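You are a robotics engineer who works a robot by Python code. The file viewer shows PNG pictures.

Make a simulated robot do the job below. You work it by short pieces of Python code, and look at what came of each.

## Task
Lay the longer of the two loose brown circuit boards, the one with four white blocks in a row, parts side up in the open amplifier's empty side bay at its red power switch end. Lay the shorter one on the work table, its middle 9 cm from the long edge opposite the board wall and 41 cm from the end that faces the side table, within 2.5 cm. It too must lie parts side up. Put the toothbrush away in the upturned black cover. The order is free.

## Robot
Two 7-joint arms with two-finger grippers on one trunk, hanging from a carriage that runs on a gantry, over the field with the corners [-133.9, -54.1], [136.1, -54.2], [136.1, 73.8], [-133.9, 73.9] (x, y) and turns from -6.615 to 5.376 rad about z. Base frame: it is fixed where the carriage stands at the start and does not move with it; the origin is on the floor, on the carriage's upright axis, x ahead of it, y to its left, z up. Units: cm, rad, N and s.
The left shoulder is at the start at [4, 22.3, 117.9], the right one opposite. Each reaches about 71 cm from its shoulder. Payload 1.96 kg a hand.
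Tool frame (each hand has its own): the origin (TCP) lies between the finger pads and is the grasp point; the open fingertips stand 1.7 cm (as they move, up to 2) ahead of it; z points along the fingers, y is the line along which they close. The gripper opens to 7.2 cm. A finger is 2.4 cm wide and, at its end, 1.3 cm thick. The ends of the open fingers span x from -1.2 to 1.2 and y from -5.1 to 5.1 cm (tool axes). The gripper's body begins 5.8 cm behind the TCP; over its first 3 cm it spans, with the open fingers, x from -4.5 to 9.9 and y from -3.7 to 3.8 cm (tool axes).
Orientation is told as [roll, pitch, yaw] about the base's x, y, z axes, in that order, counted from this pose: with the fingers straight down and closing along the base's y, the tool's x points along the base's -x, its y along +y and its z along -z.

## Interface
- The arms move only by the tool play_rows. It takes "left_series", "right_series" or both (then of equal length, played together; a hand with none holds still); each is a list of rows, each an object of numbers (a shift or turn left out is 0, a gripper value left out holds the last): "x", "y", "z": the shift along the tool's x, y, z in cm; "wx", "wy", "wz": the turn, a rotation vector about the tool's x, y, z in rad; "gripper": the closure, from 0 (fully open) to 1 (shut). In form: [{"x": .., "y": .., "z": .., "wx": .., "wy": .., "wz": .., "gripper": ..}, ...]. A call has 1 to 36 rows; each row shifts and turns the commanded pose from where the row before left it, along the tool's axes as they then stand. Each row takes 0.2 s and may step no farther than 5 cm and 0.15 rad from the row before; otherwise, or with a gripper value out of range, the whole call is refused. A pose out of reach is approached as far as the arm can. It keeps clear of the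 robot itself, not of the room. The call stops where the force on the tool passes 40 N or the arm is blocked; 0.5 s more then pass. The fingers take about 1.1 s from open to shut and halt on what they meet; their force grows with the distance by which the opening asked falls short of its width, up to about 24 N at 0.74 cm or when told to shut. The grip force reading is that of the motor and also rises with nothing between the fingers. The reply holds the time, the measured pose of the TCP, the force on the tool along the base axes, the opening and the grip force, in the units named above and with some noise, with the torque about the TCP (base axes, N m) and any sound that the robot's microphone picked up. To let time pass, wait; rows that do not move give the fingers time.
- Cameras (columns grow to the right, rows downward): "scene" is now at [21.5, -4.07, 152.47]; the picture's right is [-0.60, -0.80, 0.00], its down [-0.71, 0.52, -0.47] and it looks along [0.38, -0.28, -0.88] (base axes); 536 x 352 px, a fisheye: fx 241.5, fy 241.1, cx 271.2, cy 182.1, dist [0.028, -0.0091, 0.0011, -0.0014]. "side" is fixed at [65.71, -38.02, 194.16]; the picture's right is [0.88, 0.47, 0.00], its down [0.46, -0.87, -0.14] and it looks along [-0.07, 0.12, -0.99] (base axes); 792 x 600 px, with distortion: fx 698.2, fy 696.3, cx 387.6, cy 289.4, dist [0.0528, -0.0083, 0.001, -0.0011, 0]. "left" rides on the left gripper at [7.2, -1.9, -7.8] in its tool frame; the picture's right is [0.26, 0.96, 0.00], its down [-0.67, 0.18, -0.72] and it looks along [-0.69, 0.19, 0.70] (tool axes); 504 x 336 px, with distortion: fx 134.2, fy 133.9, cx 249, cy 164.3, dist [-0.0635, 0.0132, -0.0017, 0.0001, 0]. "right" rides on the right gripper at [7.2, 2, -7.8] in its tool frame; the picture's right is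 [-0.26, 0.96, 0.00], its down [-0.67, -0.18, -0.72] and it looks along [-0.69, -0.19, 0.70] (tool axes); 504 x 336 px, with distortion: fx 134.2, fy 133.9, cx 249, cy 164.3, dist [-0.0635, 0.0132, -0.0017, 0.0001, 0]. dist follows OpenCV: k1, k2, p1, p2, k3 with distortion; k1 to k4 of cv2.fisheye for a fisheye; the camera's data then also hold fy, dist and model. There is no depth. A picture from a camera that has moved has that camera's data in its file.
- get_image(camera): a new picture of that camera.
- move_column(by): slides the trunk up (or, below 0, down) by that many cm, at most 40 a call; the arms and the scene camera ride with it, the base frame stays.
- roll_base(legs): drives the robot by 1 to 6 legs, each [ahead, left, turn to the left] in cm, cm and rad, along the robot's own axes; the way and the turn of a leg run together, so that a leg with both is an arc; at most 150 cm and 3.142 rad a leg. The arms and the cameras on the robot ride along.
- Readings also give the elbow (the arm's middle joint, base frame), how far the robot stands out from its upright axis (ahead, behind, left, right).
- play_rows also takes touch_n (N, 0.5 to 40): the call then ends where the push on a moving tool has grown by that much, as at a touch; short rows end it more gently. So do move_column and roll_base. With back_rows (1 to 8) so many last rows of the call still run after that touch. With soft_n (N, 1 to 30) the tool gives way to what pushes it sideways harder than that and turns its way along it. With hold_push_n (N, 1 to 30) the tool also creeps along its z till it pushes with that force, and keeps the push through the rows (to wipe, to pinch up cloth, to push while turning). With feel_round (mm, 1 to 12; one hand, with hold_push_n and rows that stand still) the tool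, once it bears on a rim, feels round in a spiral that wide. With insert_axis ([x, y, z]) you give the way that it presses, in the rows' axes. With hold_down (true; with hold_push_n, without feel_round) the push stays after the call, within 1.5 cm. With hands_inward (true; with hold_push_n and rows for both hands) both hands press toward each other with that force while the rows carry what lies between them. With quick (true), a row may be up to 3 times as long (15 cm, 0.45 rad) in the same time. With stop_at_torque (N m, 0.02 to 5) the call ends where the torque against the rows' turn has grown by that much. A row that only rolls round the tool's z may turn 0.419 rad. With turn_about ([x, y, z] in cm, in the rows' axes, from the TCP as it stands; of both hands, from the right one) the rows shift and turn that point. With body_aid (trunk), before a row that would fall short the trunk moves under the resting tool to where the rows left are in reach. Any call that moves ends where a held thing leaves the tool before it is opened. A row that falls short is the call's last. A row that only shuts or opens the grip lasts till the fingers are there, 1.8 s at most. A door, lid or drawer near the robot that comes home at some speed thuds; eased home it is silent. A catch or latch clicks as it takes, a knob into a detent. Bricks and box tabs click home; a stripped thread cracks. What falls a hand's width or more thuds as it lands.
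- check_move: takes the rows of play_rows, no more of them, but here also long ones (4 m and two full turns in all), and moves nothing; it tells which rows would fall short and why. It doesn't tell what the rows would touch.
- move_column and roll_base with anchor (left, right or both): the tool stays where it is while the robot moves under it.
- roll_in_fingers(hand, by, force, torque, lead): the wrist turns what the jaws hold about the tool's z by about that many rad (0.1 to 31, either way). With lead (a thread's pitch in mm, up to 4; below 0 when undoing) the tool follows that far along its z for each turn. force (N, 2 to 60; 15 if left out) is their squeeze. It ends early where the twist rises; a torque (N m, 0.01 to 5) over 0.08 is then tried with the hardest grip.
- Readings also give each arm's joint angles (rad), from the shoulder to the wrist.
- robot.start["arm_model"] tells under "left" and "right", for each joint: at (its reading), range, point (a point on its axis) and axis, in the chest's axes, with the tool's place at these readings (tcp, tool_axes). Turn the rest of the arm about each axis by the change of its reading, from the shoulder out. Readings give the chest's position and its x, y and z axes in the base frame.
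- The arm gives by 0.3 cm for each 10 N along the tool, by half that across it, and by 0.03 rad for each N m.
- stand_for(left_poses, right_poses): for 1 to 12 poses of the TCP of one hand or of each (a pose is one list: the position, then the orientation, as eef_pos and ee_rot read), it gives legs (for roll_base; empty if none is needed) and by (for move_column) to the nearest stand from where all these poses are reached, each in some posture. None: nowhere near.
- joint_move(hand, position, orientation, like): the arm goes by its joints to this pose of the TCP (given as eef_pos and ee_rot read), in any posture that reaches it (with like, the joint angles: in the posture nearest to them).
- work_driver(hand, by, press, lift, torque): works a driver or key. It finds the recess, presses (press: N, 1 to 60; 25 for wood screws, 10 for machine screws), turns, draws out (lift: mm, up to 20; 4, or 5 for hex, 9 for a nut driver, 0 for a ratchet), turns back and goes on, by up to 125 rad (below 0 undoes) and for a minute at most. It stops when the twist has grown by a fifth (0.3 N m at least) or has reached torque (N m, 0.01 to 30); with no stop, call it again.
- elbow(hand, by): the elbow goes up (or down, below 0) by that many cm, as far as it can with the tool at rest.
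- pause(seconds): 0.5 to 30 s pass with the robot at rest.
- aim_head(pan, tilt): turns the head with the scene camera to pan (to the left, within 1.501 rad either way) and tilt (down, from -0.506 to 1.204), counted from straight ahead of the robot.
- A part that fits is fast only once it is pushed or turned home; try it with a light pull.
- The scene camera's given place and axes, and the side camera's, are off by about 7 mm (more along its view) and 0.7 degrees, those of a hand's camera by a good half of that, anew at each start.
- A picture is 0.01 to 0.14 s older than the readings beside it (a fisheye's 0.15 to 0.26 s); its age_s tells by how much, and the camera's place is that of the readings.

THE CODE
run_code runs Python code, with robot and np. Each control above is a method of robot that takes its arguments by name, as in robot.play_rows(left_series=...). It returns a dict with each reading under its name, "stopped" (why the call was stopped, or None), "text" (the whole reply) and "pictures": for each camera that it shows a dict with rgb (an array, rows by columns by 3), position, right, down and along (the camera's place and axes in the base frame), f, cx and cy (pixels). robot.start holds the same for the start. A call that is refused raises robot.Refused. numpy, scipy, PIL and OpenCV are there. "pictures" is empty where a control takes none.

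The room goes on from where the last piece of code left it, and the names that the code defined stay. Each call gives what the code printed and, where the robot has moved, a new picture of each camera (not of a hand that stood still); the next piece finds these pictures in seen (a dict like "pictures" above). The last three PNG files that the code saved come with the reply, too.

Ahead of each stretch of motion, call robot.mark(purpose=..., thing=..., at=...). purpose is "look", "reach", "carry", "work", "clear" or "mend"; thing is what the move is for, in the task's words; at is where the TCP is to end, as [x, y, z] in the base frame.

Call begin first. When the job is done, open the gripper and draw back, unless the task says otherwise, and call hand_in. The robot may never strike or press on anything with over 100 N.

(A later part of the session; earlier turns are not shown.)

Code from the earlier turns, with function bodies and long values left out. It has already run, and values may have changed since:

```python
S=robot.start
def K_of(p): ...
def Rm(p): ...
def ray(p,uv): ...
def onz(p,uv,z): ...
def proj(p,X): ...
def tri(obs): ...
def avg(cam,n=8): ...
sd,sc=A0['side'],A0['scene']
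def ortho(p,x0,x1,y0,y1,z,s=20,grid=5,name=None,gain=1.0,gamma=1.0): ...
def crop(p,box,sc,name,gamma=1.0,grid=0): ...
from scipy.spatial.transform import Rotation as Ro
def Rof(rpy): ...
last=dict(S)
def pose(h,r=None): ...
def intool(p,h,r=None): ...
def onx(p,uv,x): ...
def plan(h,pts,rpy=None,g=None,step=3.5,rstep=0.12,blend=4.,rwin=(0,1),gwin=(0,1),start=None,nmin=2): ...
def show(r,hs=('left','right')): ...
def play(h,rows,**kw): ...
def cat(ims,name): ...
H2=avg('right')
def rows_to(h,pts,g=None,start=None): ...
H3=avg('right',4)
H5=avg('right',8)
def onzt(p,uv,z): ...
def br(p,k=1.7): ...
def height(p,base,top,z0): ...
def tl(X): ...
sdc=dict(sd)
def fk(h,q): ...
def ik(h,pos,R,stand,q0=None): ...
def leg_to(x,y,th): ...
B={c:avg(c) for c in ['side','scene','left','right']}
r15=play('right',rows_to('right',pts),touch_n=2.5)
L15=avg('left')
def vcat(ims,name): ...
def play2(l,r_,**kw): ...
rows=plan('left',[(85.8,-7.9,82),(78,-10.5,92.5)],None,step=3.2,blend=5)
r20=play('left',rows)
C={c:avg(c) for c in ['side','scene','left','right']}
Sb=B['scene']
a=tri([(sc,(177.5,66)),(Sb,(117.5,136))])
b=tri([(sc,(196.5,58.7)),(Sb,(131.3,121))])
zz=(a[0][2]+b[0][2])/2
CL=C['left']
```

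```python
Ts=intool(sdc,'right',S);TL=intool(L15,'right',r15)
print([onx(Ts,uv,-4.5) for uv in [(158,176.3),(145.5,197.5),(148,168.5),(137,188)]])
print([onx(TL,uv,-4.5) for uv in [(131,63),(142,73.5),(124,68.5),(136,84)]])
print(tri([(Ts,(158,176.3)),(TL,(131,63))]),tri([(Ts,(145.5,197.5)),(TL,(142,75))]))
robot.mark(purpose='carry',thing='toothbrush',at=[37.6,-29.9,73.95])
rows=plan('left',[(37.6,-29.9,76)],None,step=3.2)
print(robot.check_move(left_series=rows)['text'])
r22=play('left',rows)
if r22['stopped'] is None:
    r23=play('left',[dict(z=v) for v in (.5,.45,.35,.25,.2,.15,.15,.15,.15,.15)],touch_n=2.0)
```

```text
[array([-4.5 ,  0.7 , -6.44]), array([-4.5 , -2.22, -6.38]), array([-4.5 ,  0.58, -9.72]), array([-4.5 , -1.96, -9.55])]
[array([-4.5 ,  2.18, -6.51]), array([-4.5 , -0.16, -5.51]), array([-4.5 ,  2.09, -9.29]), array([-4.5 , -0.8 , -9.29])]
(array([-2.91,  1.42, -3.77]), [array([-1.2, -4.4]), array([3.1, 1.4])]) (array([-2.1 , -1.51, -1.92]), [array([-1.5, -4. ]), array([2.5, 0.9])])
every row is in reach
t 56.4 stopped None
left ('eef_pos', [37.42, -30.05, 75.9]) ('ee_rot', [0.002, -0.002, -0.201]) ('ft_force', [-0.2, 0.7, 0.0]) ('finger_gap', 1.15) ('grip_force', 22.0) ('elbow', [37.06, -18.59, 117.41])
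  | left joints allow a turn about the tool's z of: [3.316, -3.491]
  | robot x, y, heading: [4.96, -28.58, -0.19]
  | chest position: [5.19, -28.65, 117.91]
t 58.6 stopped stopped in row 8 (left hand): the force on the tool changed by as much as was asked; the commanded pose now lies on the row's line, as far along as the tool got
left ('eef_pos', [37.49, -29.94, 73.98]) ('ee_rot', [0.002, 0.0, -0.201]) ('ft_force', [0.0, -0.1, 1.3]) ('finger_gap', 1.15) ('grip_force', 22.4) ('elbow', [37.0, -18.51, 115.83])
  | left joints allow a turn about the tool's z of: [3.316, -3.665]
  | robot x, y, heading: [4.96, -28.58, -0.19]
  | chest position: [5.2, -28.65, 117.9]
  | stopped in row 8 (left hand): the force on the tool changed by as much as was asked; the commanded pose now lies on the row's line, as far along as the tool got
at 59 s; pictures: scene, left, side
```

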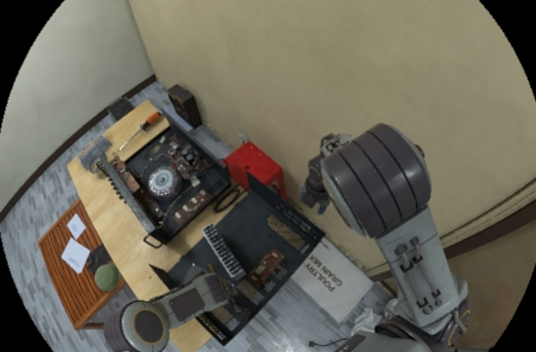

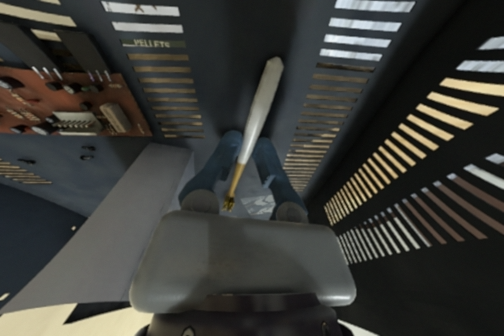

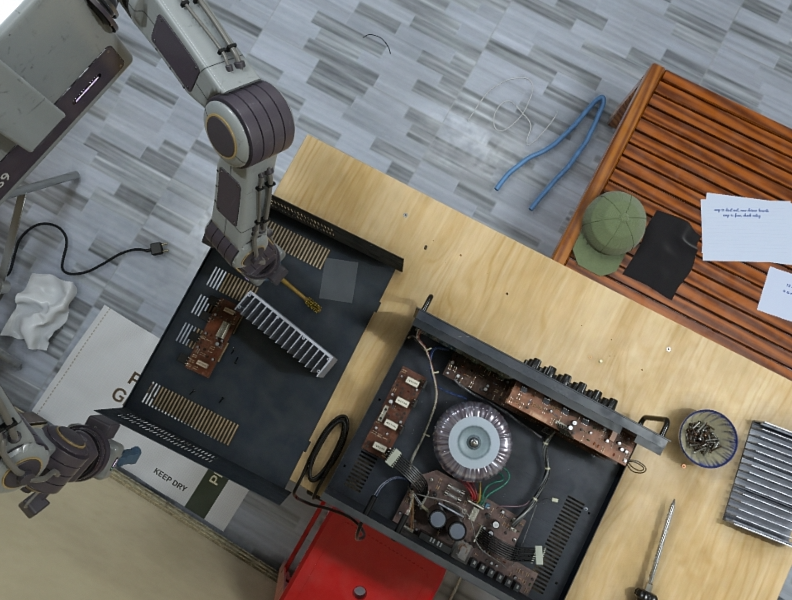

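```python
L23=avg('left',16)
crop(br(L23,1.5),(0,60,170,170),9,'a.png',.7,10)
```

```text
at 59 s; pictures: a.png
```

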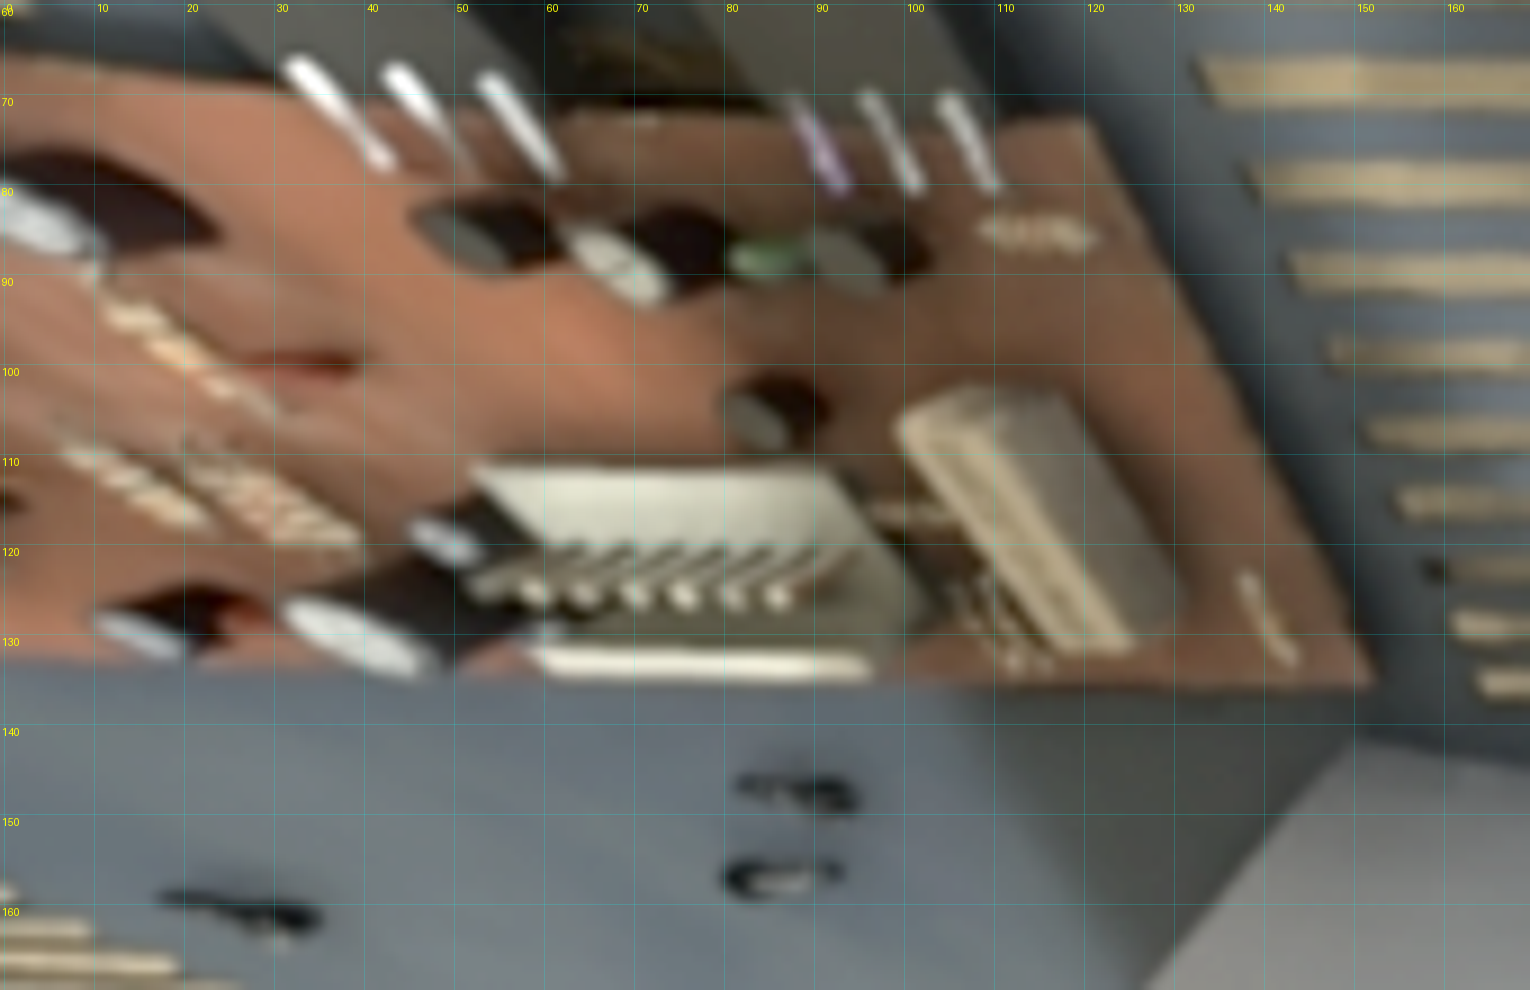

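```python
print('block h',height(L23,(132.5,125.5),(125.5,131.5),72.5),height(L23,(117.5,103.5),(108,105.5),72.5),height(H3,(166,167),(162.7,171.2),72.5))
robot.mark(purpose='clear',thing='toothbrush',at=[38,-22,97])
r24=play('left',[dict(gripper=.66,z=-.2)])
yawS=np.radians(91.5)
ll=plan('left',[(37.5,-29.7,92),(38,-22,98)],None,step=3.6,blend=4)
rr=plan('right',[(35.5,-50.5,92),(35.5,-50.5,78.5)],[0,0,yawS],g=.55,step=3.0,blend=3.5)
robot.mark(purpose='reach',thing='shorter circuit board',at=[35.5,-50.5,78.5])
if r24['left_finger_gap']>2: r25=play2(ll,[dict(x=0)]*2+rr)
```

```text
block h (array([ 35.82, -39.55,  72.5 ]), np.float64(0.88), np.float64(0.07534910160597351)) (array([ 34.07, -39.7 ,  72.5 ]), np.float64(0.78), np.float64(2.9826475762617215)) (array([ 36.21, -39.58,  72.5 ]), np.float64(0.64), np.float64(0.7502652160329657))
t 59.4 stopped None
left ('eef_pos', [37.53, -30.02, 74.2]) ('ee_rot', [0.002, 0.0, -0.201]) ('ft_force', [-1.0, 0.7, -0.1]) ('finger_gap', 2.41) ('grip_force', 0.1) ('elbow', [37.0, -18.68, 115.65])
  | left joints allow a turn about the tool's z of: [3.316, -3.665]
  | robot x, y, heading: [4.96, -28.58, -0.19]
  | chest position: [5.2, -28.65, 117.91]
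14 every row is in reach
t 62.7 stopped None
left ('eef_pos', [37.77, -21.95, 98.11]) ('ee_rot', [0.002, -0.002, -0.201]) ('ft_force', [-0.3, -0.1, 0.2]) ('finger_gap', 2.41) ('grip_force', 0.1) ('elbow', [32.44, -6.13, 135.75])
right ('eef_pos', [35.47, -50.75, 78.39]) ('ee_rot', [0.003, 0.006, 1.594]) ('ft_force', [0.6, 0.3, -0.3]) ('finger_gap', 3.28) ('grip_force', 0.1) ('elbow', [30.82, -50.44, 122.91])
  | left joints allow a turn about the tool's z of: [3.316, -2.793]
  | right joints allow a turn about the tool's z of: [5.236, -1.571]
  | robot x, y, heading: [4.96, -28.58, -0.19]
  | chest position: [5.19, -28.65, 117.88]
at 63 s; pictures: scene, right, left, side
```

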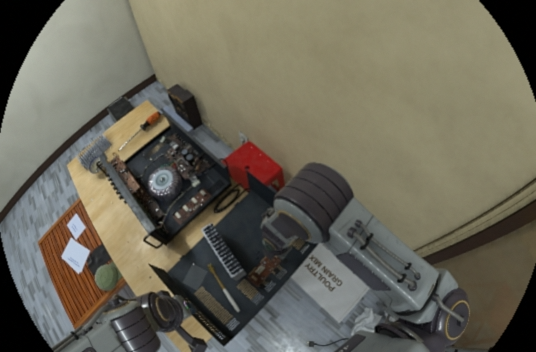

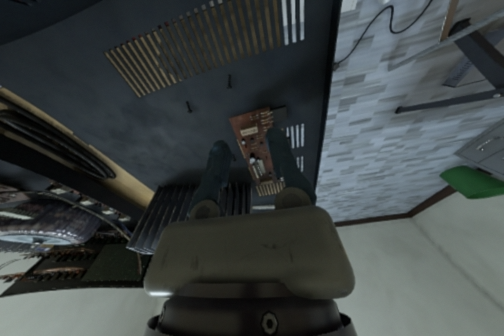

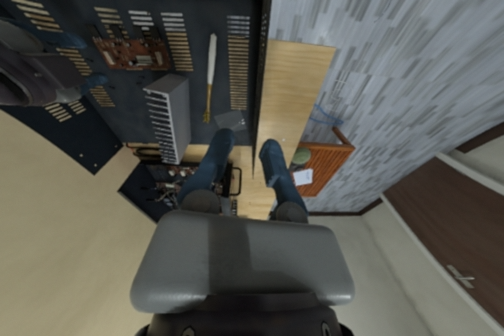

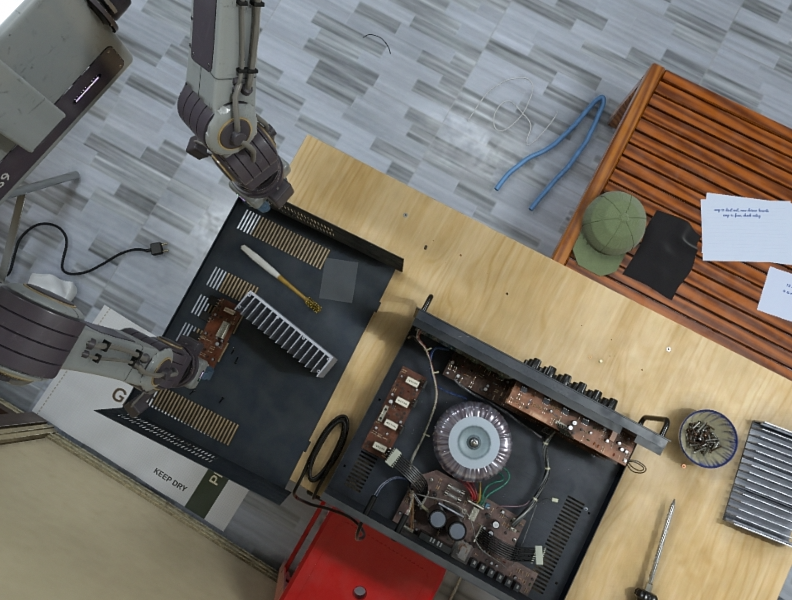

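```python
H25=avg('right',16)
crop(br(H25,1.4),(205,95,300,190),11,'a.png',.7,10)
ortho(H25,29,42,-55,-37,72.5,50,1,name='b.png',gamma=.6)
```

```text
at 63 s; pictures: a.png, b.png
```

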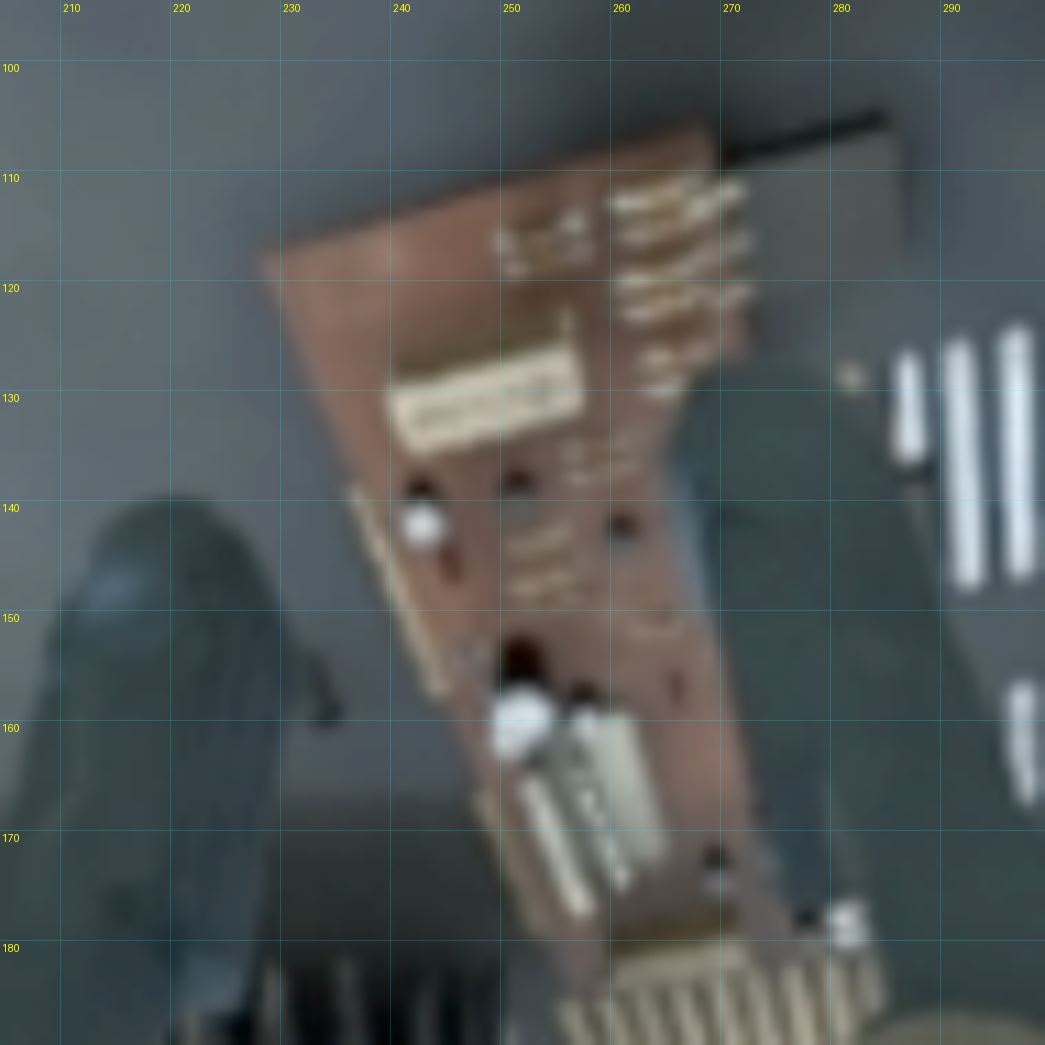

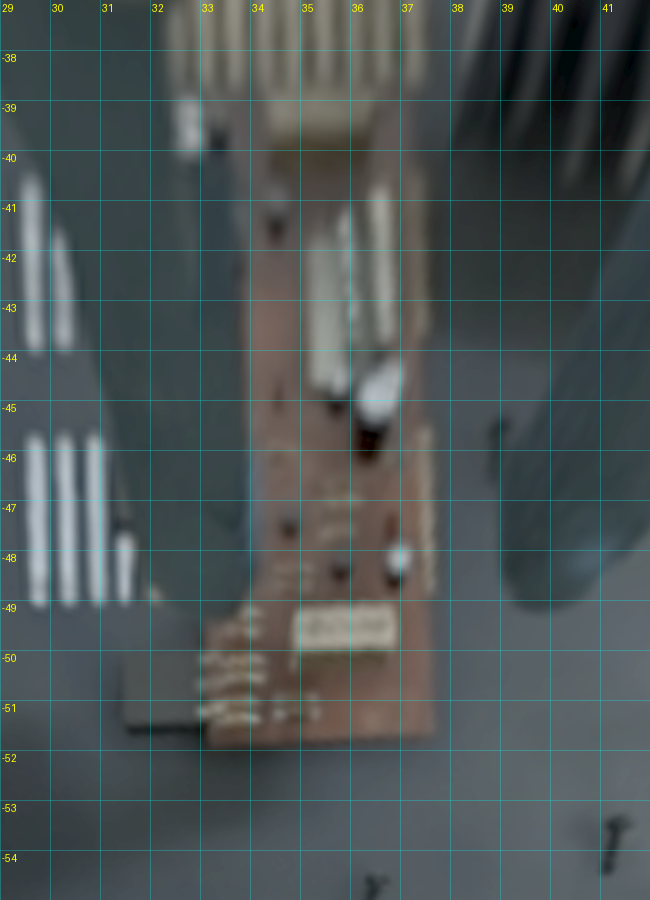

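```python
pts=[(35.5,-50.55,78),(35.5,-50.25,77.3),(35.5,-50.1,76.5),(35.5,-50.1,75.8),(35.5,-50.1,75.3),(35.5,-50.1,75.0)]+[(35.5,-50.1,z) for z in np.arange(74.8,73.9,-.13)]
rows=rows_to('right',pts);rows[0]['gripper']=.6
robot.mark(purpose='reach',thing='shorter circuit board',at=[35.5,-50.1,74.45])
r26=play('right',rows,touch_n=2.5)
H26=avg('right');crop(br(H26,1.5),(195,105,305,205),10,'b.png',.7,10)
```

```text
t 65.8 stopped stopped in row 12 (right hand): the force on the tool changed by as much as was asked; the commanded pose now lies on the row's line, as far along as the tool got
right ('eef_pos', [35.49, -49.99, 74.63]) ('ee_rot', [-0.004, 0.001, 1.595]) ('ft_force', [-0.1, 0.4, 0.1]) ('finger_gap', 2.89) ('grip_force', 0.1) ('elbow', [31.27, -51.56, 119.05])
  | right joints allow a turn about the tool's z of: [5.411, -1.571]
  | robot x, y, heading: [4.96, -28.58, -0.19]
  | chest position: [5.2, -28.65, 117.95]
  | stopped in row 12 (right hand): the force on the tool changed by as much as was asked; the commanded pose now lies on the row's line, as far along as the tool got
at 66 s; pictures: scene, right, side, b.png
```

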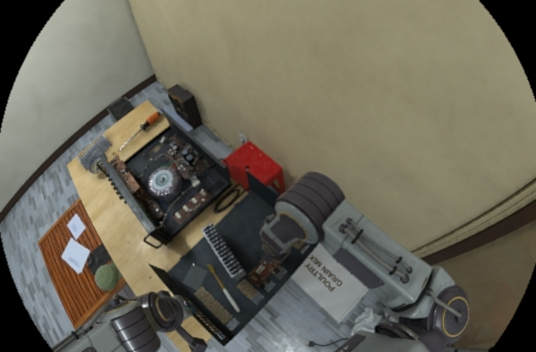

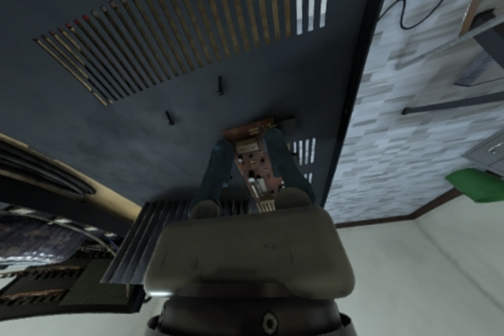

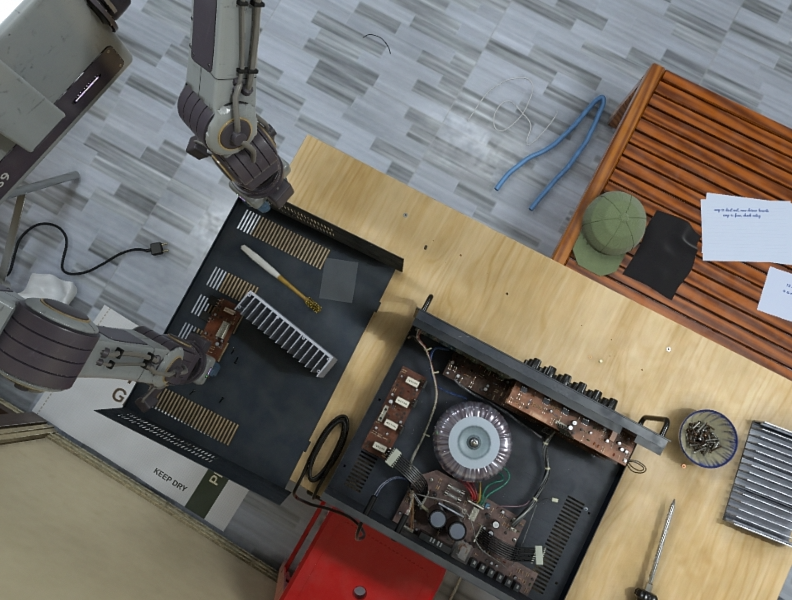

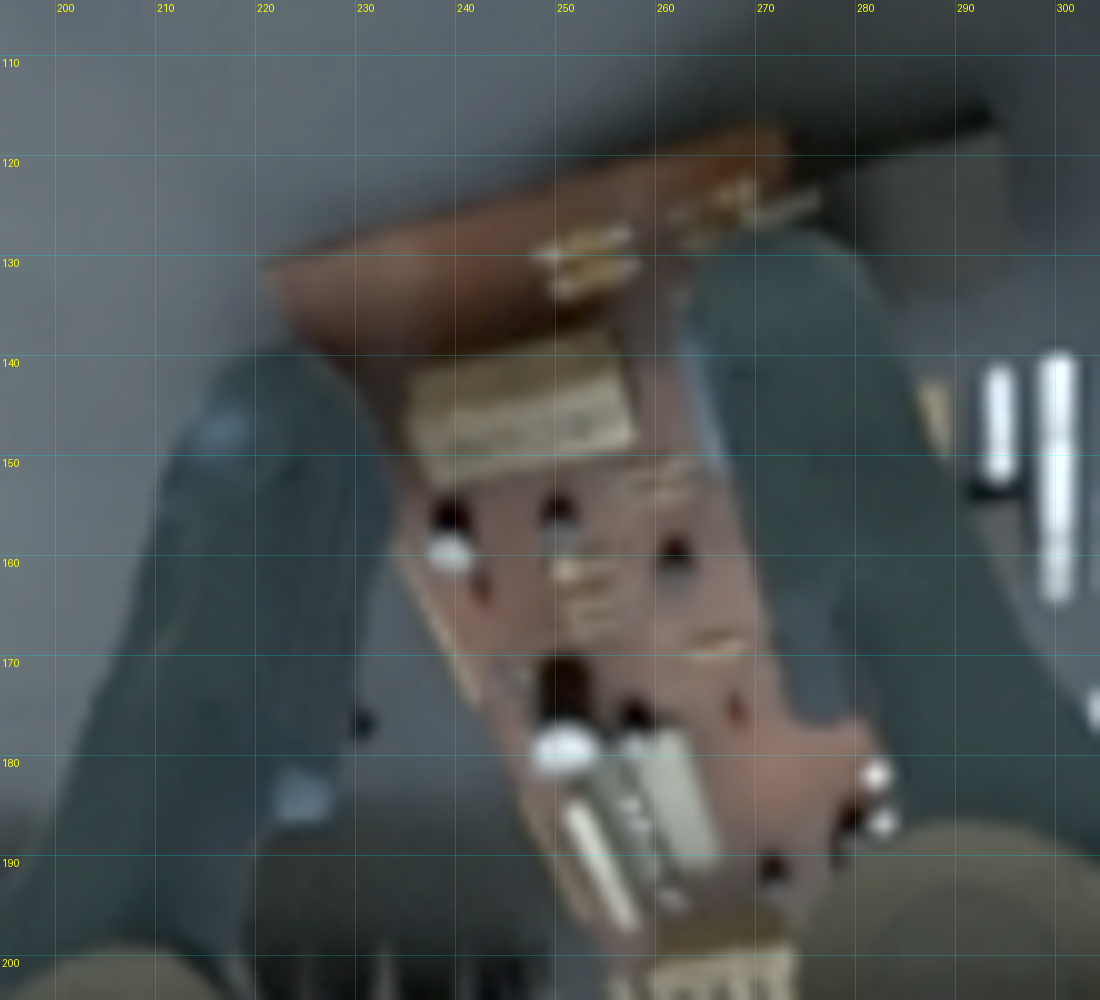

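```python
r27=play('right',[dict(gripper=.68,z=.04),dict(gripper=.78,z=.06),dict(gripper=1.0)])
H27=avg('right');crop(br(H27,1.5),(195,105,305,205),10,'b.png',.7,10)
```

```text
t 67.0 stopped None
right ('eef_pos', [35.49, -50.0, 74.61]) ('ee_rot', [-0.004, -0.001, 1.595]) ('ft_force', [-1.0, -0.3, 3.5]) ('finger_gap', 2.01) ('grip_force', 23.6) ('elbow', [31.14, -51.46, 118.92])
  | right joints allow a turn about the tool's z of: [5.411, -1.571]
  | robot x, y, heading: [4.95, -28.58, -0.19]
  | chest position: [5.2, -28.65, 117.96]
at 67 s; pictures: scene, right, side, b.png
```

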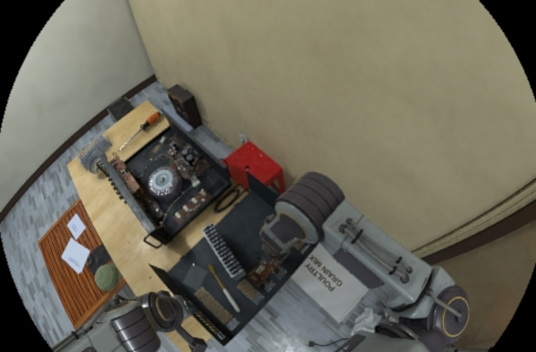

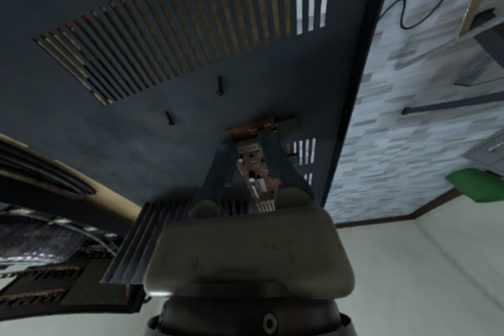

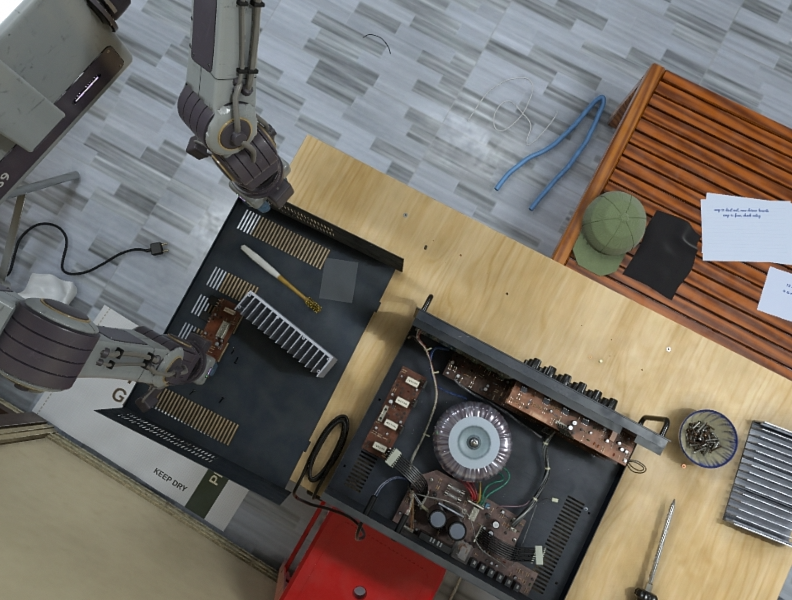

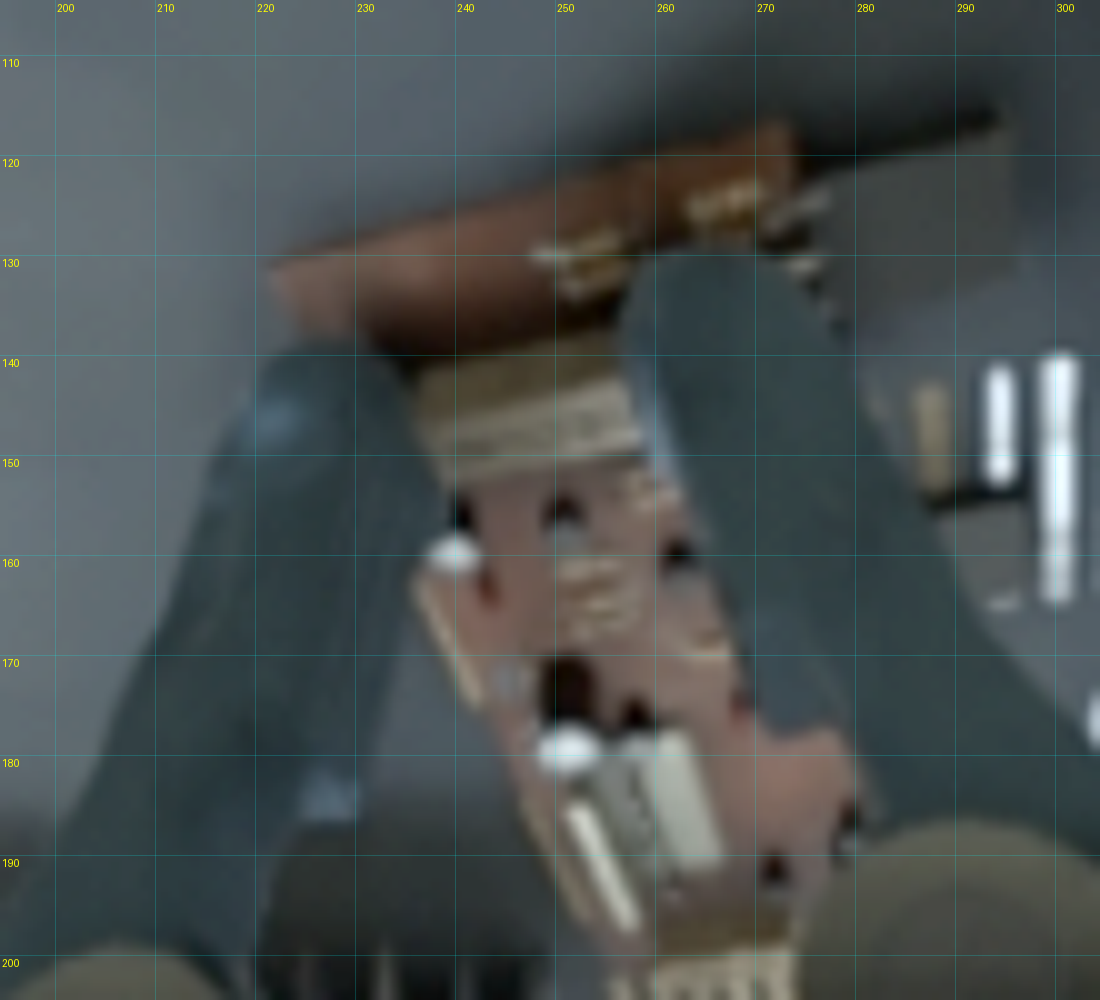

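```python
robot.mark(purpose='carry',thing='shorter circuit board',at=[66.6,-15.1,74.5])
r28=play('right',[dict(z=-.3),dict(z=-.6,y=.1),dict(z=-.9,y=.4),dict(z=-.9,y=.5),dict(z=-.6,y=.3)])
H28=avg('right');L28=avg('left')
cat([crop(br(H28,1.5),(195,105,305,215),8,None,.7,10),crop(br(L28,1.5),(50,0,190,110),6,None,.7,10)],'b.png')
```

```text
t 68.4 stopped None
right ('eef_pos', [34.28, -49.87, 77.79]) ('ee_rot', [-0.004, 0.001, 1.595]) ('ft_force', [0.1, 0.4, 0.1]) ('finger_gap', 2.01) ('grip_force', 23.8) ('elbow', [30.87, -51.56, 122.35])
  | right joints allow a turn about the tool's z of: [5.236, -1.571]
  | robot x, y, heading: [4.96, -28.58, -0.19]
  | chest position: [5.19, -28.65, 117.96]
at 68 s; pictures: scene, right, side, b.png
```

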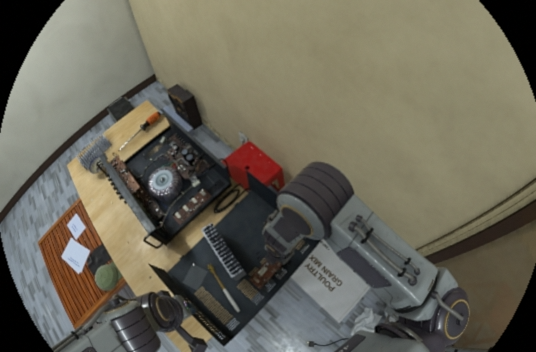

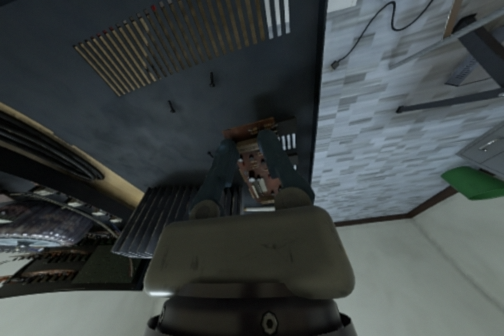

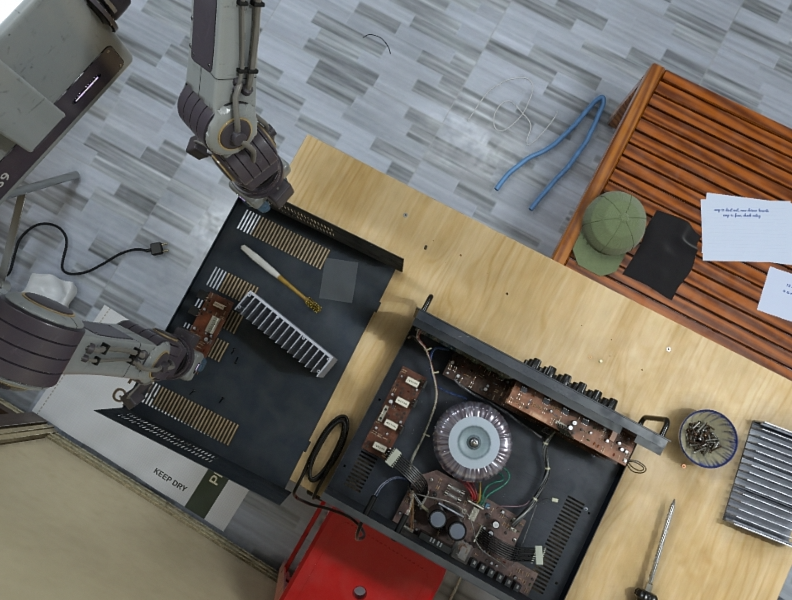

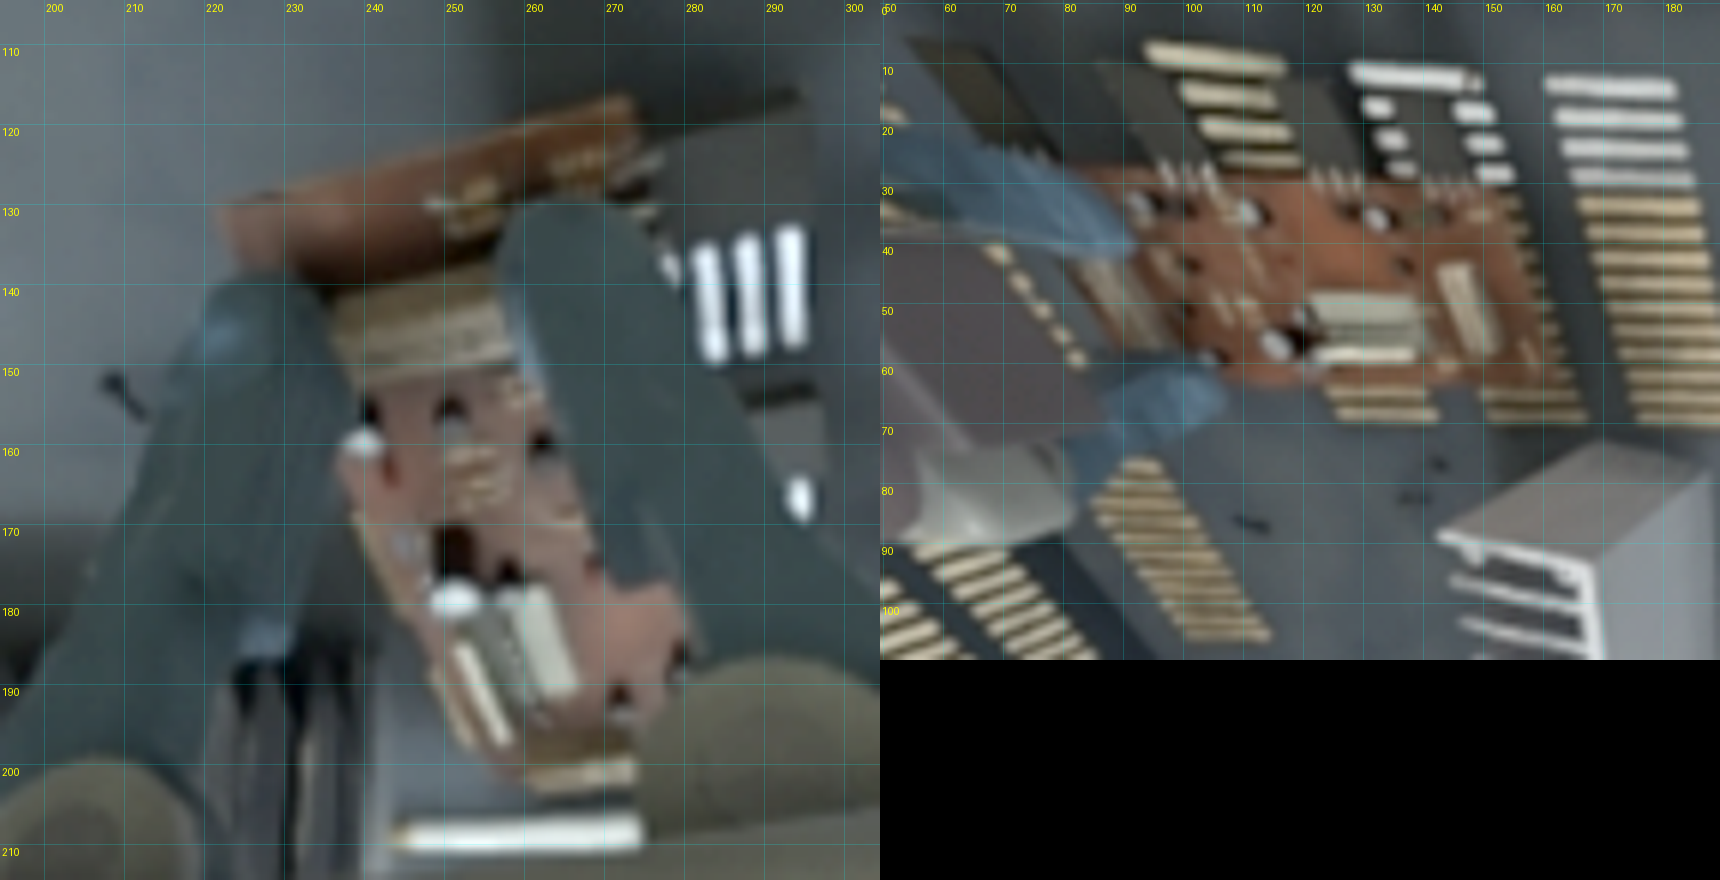

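```python
rows=plan('right',[(34.3,-49.9,93)],None,step=3.2)
print(len(rows),robot.check_move(right_series=rows)['text'])
r29=play('right',rows)
if r29['stopped'] is None and r29['right_grip_force']>15:
    x0,y0,h0=last['robot x, y, heading']
    rel=Ro.from_euler('z',-h0).apply(np.array(last['right_eef_pos'])-[x0,y0,0])
    st=np.array([66.7,-15.0,0])-Ro.from_euler('z',-.8).apply(rel);print(st)
    r30=robot.roll_base(legs=[leg_to(st[0],st[1],-.8)]);show(r30)
    D={c:avg(c) for c in ['side','scene','left','right']}
    vcat([ortho(p,25,95,-28,0,72.05,18,5,gamma=.8) for p in (D['right'],D['scene'],D['side'])],'a.png')
```

```text
7 every row is in reach
t 70.3 stopped None
right ('eef_pos', [34.45, -49.96, 93.06]) ('ee_rot', [-0.004, 0.001, 1.595]) ('ft_force', [-0.4, -0.1, -0.9]) ('finger_gap', 2.01) ('grip_force', 24.1) ('elbow', [23.97, -51.21, 135.98])
  | right joints allow a turn about the tool's z of: [4.712, -1.396]
  | robot x, y, heading: [4.96, -28.58, -0.19]
  | chest position: [5.19, -28.65, 117.96]
[ 54.78  19.42 -93.06]
t 74.2 stopped None
left ('eef_pos', [85.3, 7.56, 98.07]) ('ee_rot', [0.003, 0.001, -0.791]) ('ft_force', [0.3, -0.1, -1.0]) ('finger_gap', 2.41) ('grip_force', 0.1) ('elbow', [89.57, 23.61, 135.75])
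right ('eef_pos', [66.89, -13.67, 92.97]) ('ee_rot', [-0.003, -0.001, 1.005]) ('ft_force', [0.1, -0.7, -0.7]) ('finger_gap', 2.01) ('grip_force', 23.7) ('elbow', [57.86, -8.94, 135.92])
  | robot x, y, heading: [54.58, 20.16, -0.78]
  | chest position: [54.47, 20.24, 118.02]
at 74 s; pictures: scene, right, left, side, a.png
```

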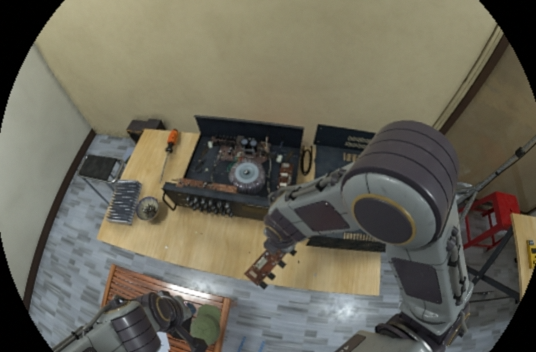

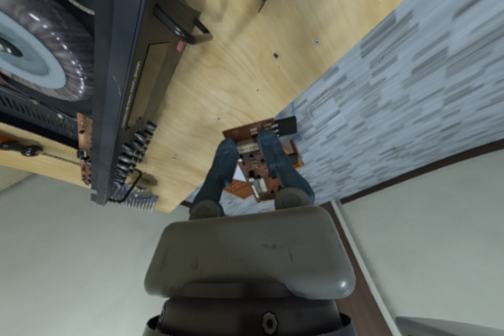

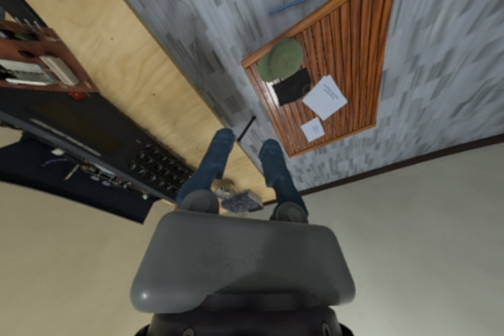

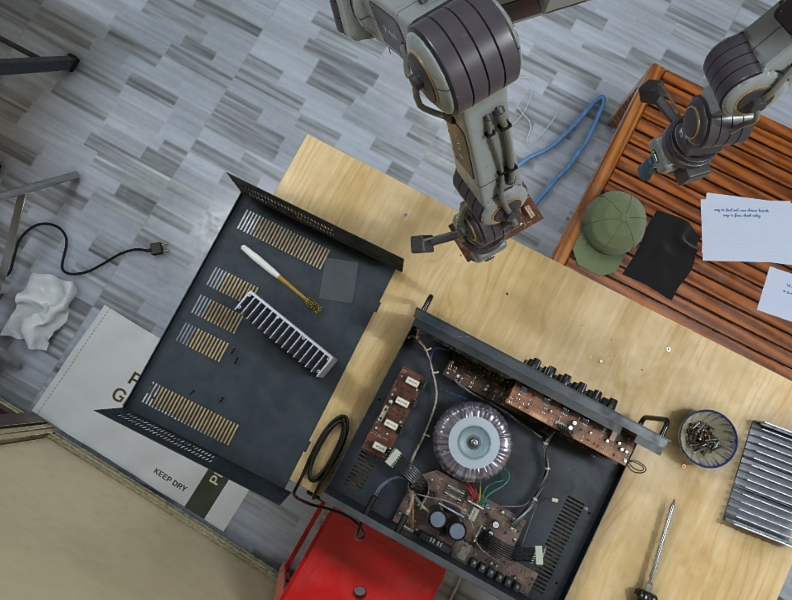

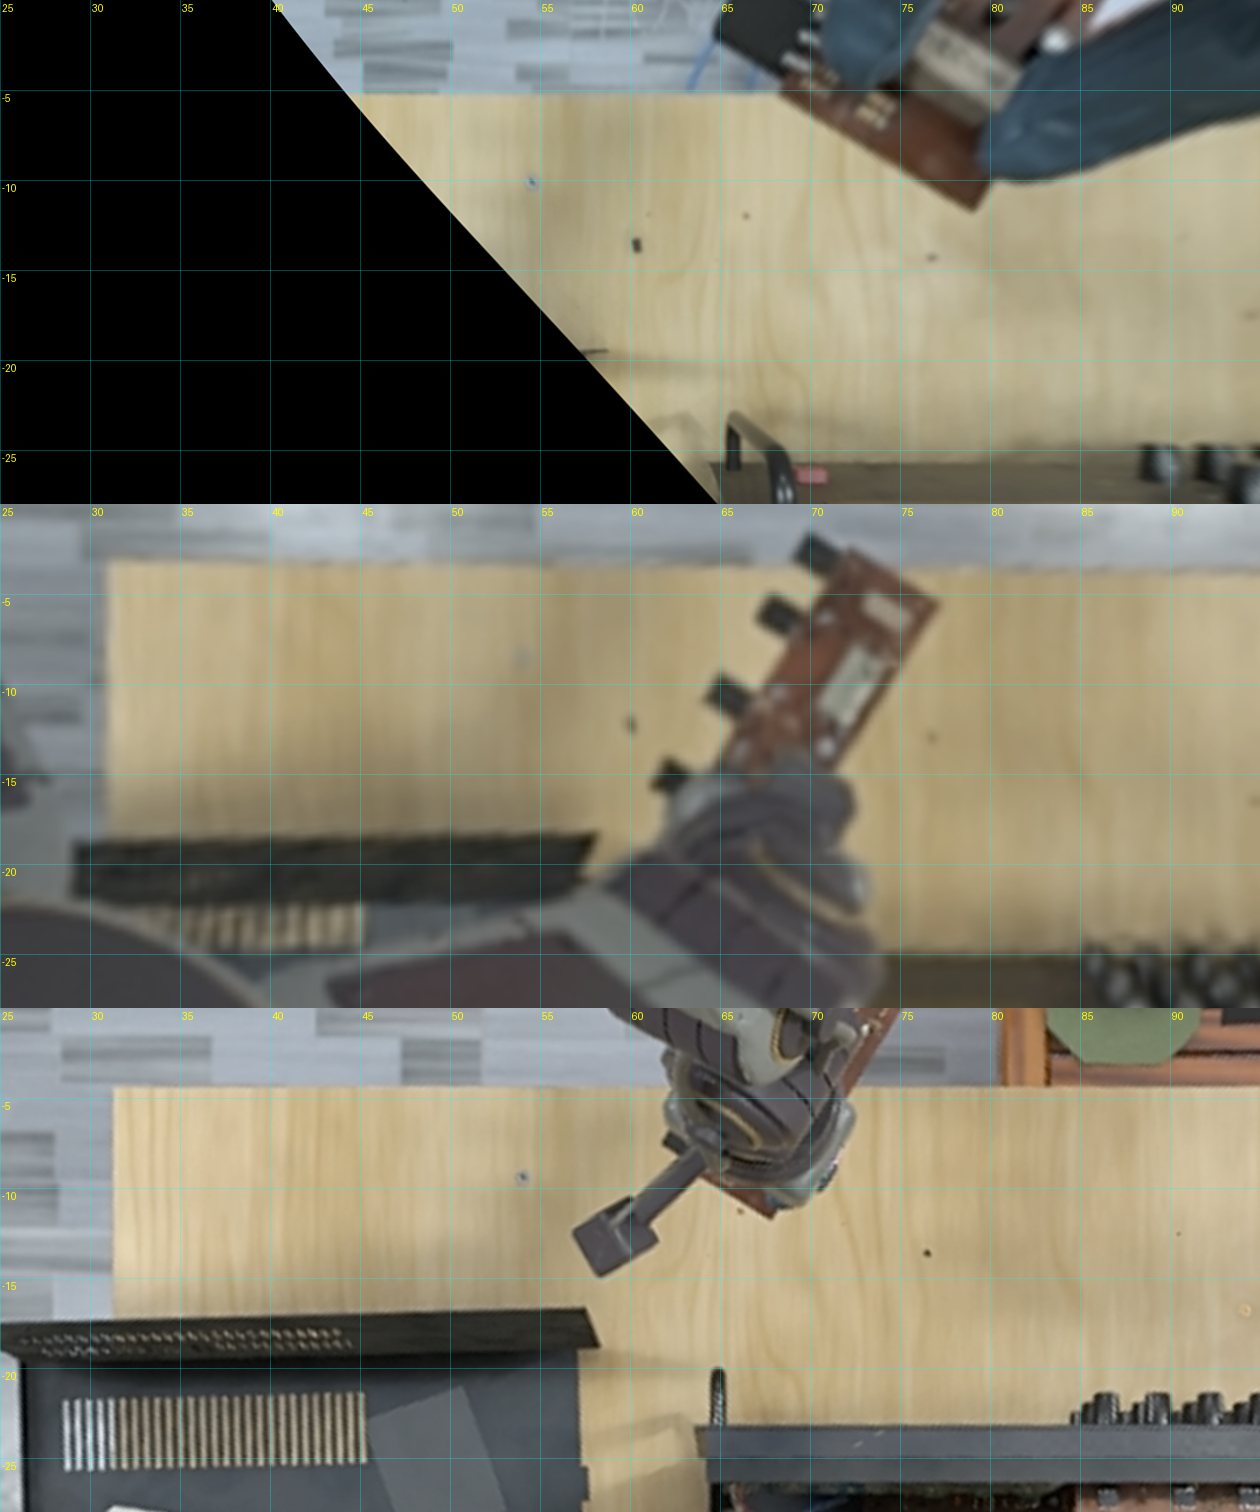

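```python
rows=plan('right',[(66.85,-14.2,86),(66.85,-14.95,81),(66.85,-14.95,76.3)],[0,0,0.0],rwin=(0,.7),step=2.6,rstep=.145)
ck=robot.check_move(right_series=rows)['text'];print(len(rows),ck)
robot.mark(purpose='carry',thing='shorter circuit board',at=[66.85,-14.95,74.45])
if 'every row' in ck:
    r31=play('right',rows)
    if r31['stopped'] is None:
        r32=play('right',[dict(z=v) for v in (.45,.4,.3,.25,.2,.15,.15,.15,.15,.15)],touch_n=2.5)
        E={c:avg(c) for c in ['side','scene','left','right']}
        vcat([ortho(p,25,95,-28,0,72.3,18,5,gamma=.8) for p in (E['right'],E['left'],E['side'])],'a.png')
```

```text
16 every row is in reach
t 77.8 stopped None
right ('eef_pos', [66.89, -15.15, 76.39]) ('ee_rot', [-0.002, 0.001, -0.001]) ('ft_force', [0.3, -0.5, -1.2]) ('finger_gap', 2.01) ('grip_force', 23.8) ('elbow', [61.46, -15.13, 120.38])
  | right joints allow a turn about the tool's z of: [4.363, -2.618]
  | robot x, y, heading: [54.61, 20.18, -0.78]
  | chest position: [54.65, 20.28, 117.99]
t 80.3 stopped stopped in row 10 (right hand): the force on the tool changed by as much as was asked; the commanded pose now lies on the row's line, as far along as the tool got
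right ('eef_pos', [66.97, -15.09, 74.35]) ('ee_rot', [-0.002, -0.001, -0.001]) ('ft_force', [-0.3, -0.2, 0.2]) ('finger_gap', 2.01) ('grip_force', 23.7) ('elbow', [61.77, -14.96, 118.63])
  | right joints allow a turn about the tool's z of: [4.363, -2.618]
  | robot x, y, heading: [54.61, 20.18, -0.78]
  | chest position: [54.66, 20.28, 117.98]
  | stopped in row 10 (right hand): the force on the tool changed by as much as was asked; the commanded pose now lies on the row's line, as far along as the tool got
at 80 s; pictures: scene, right, side, a.png
```

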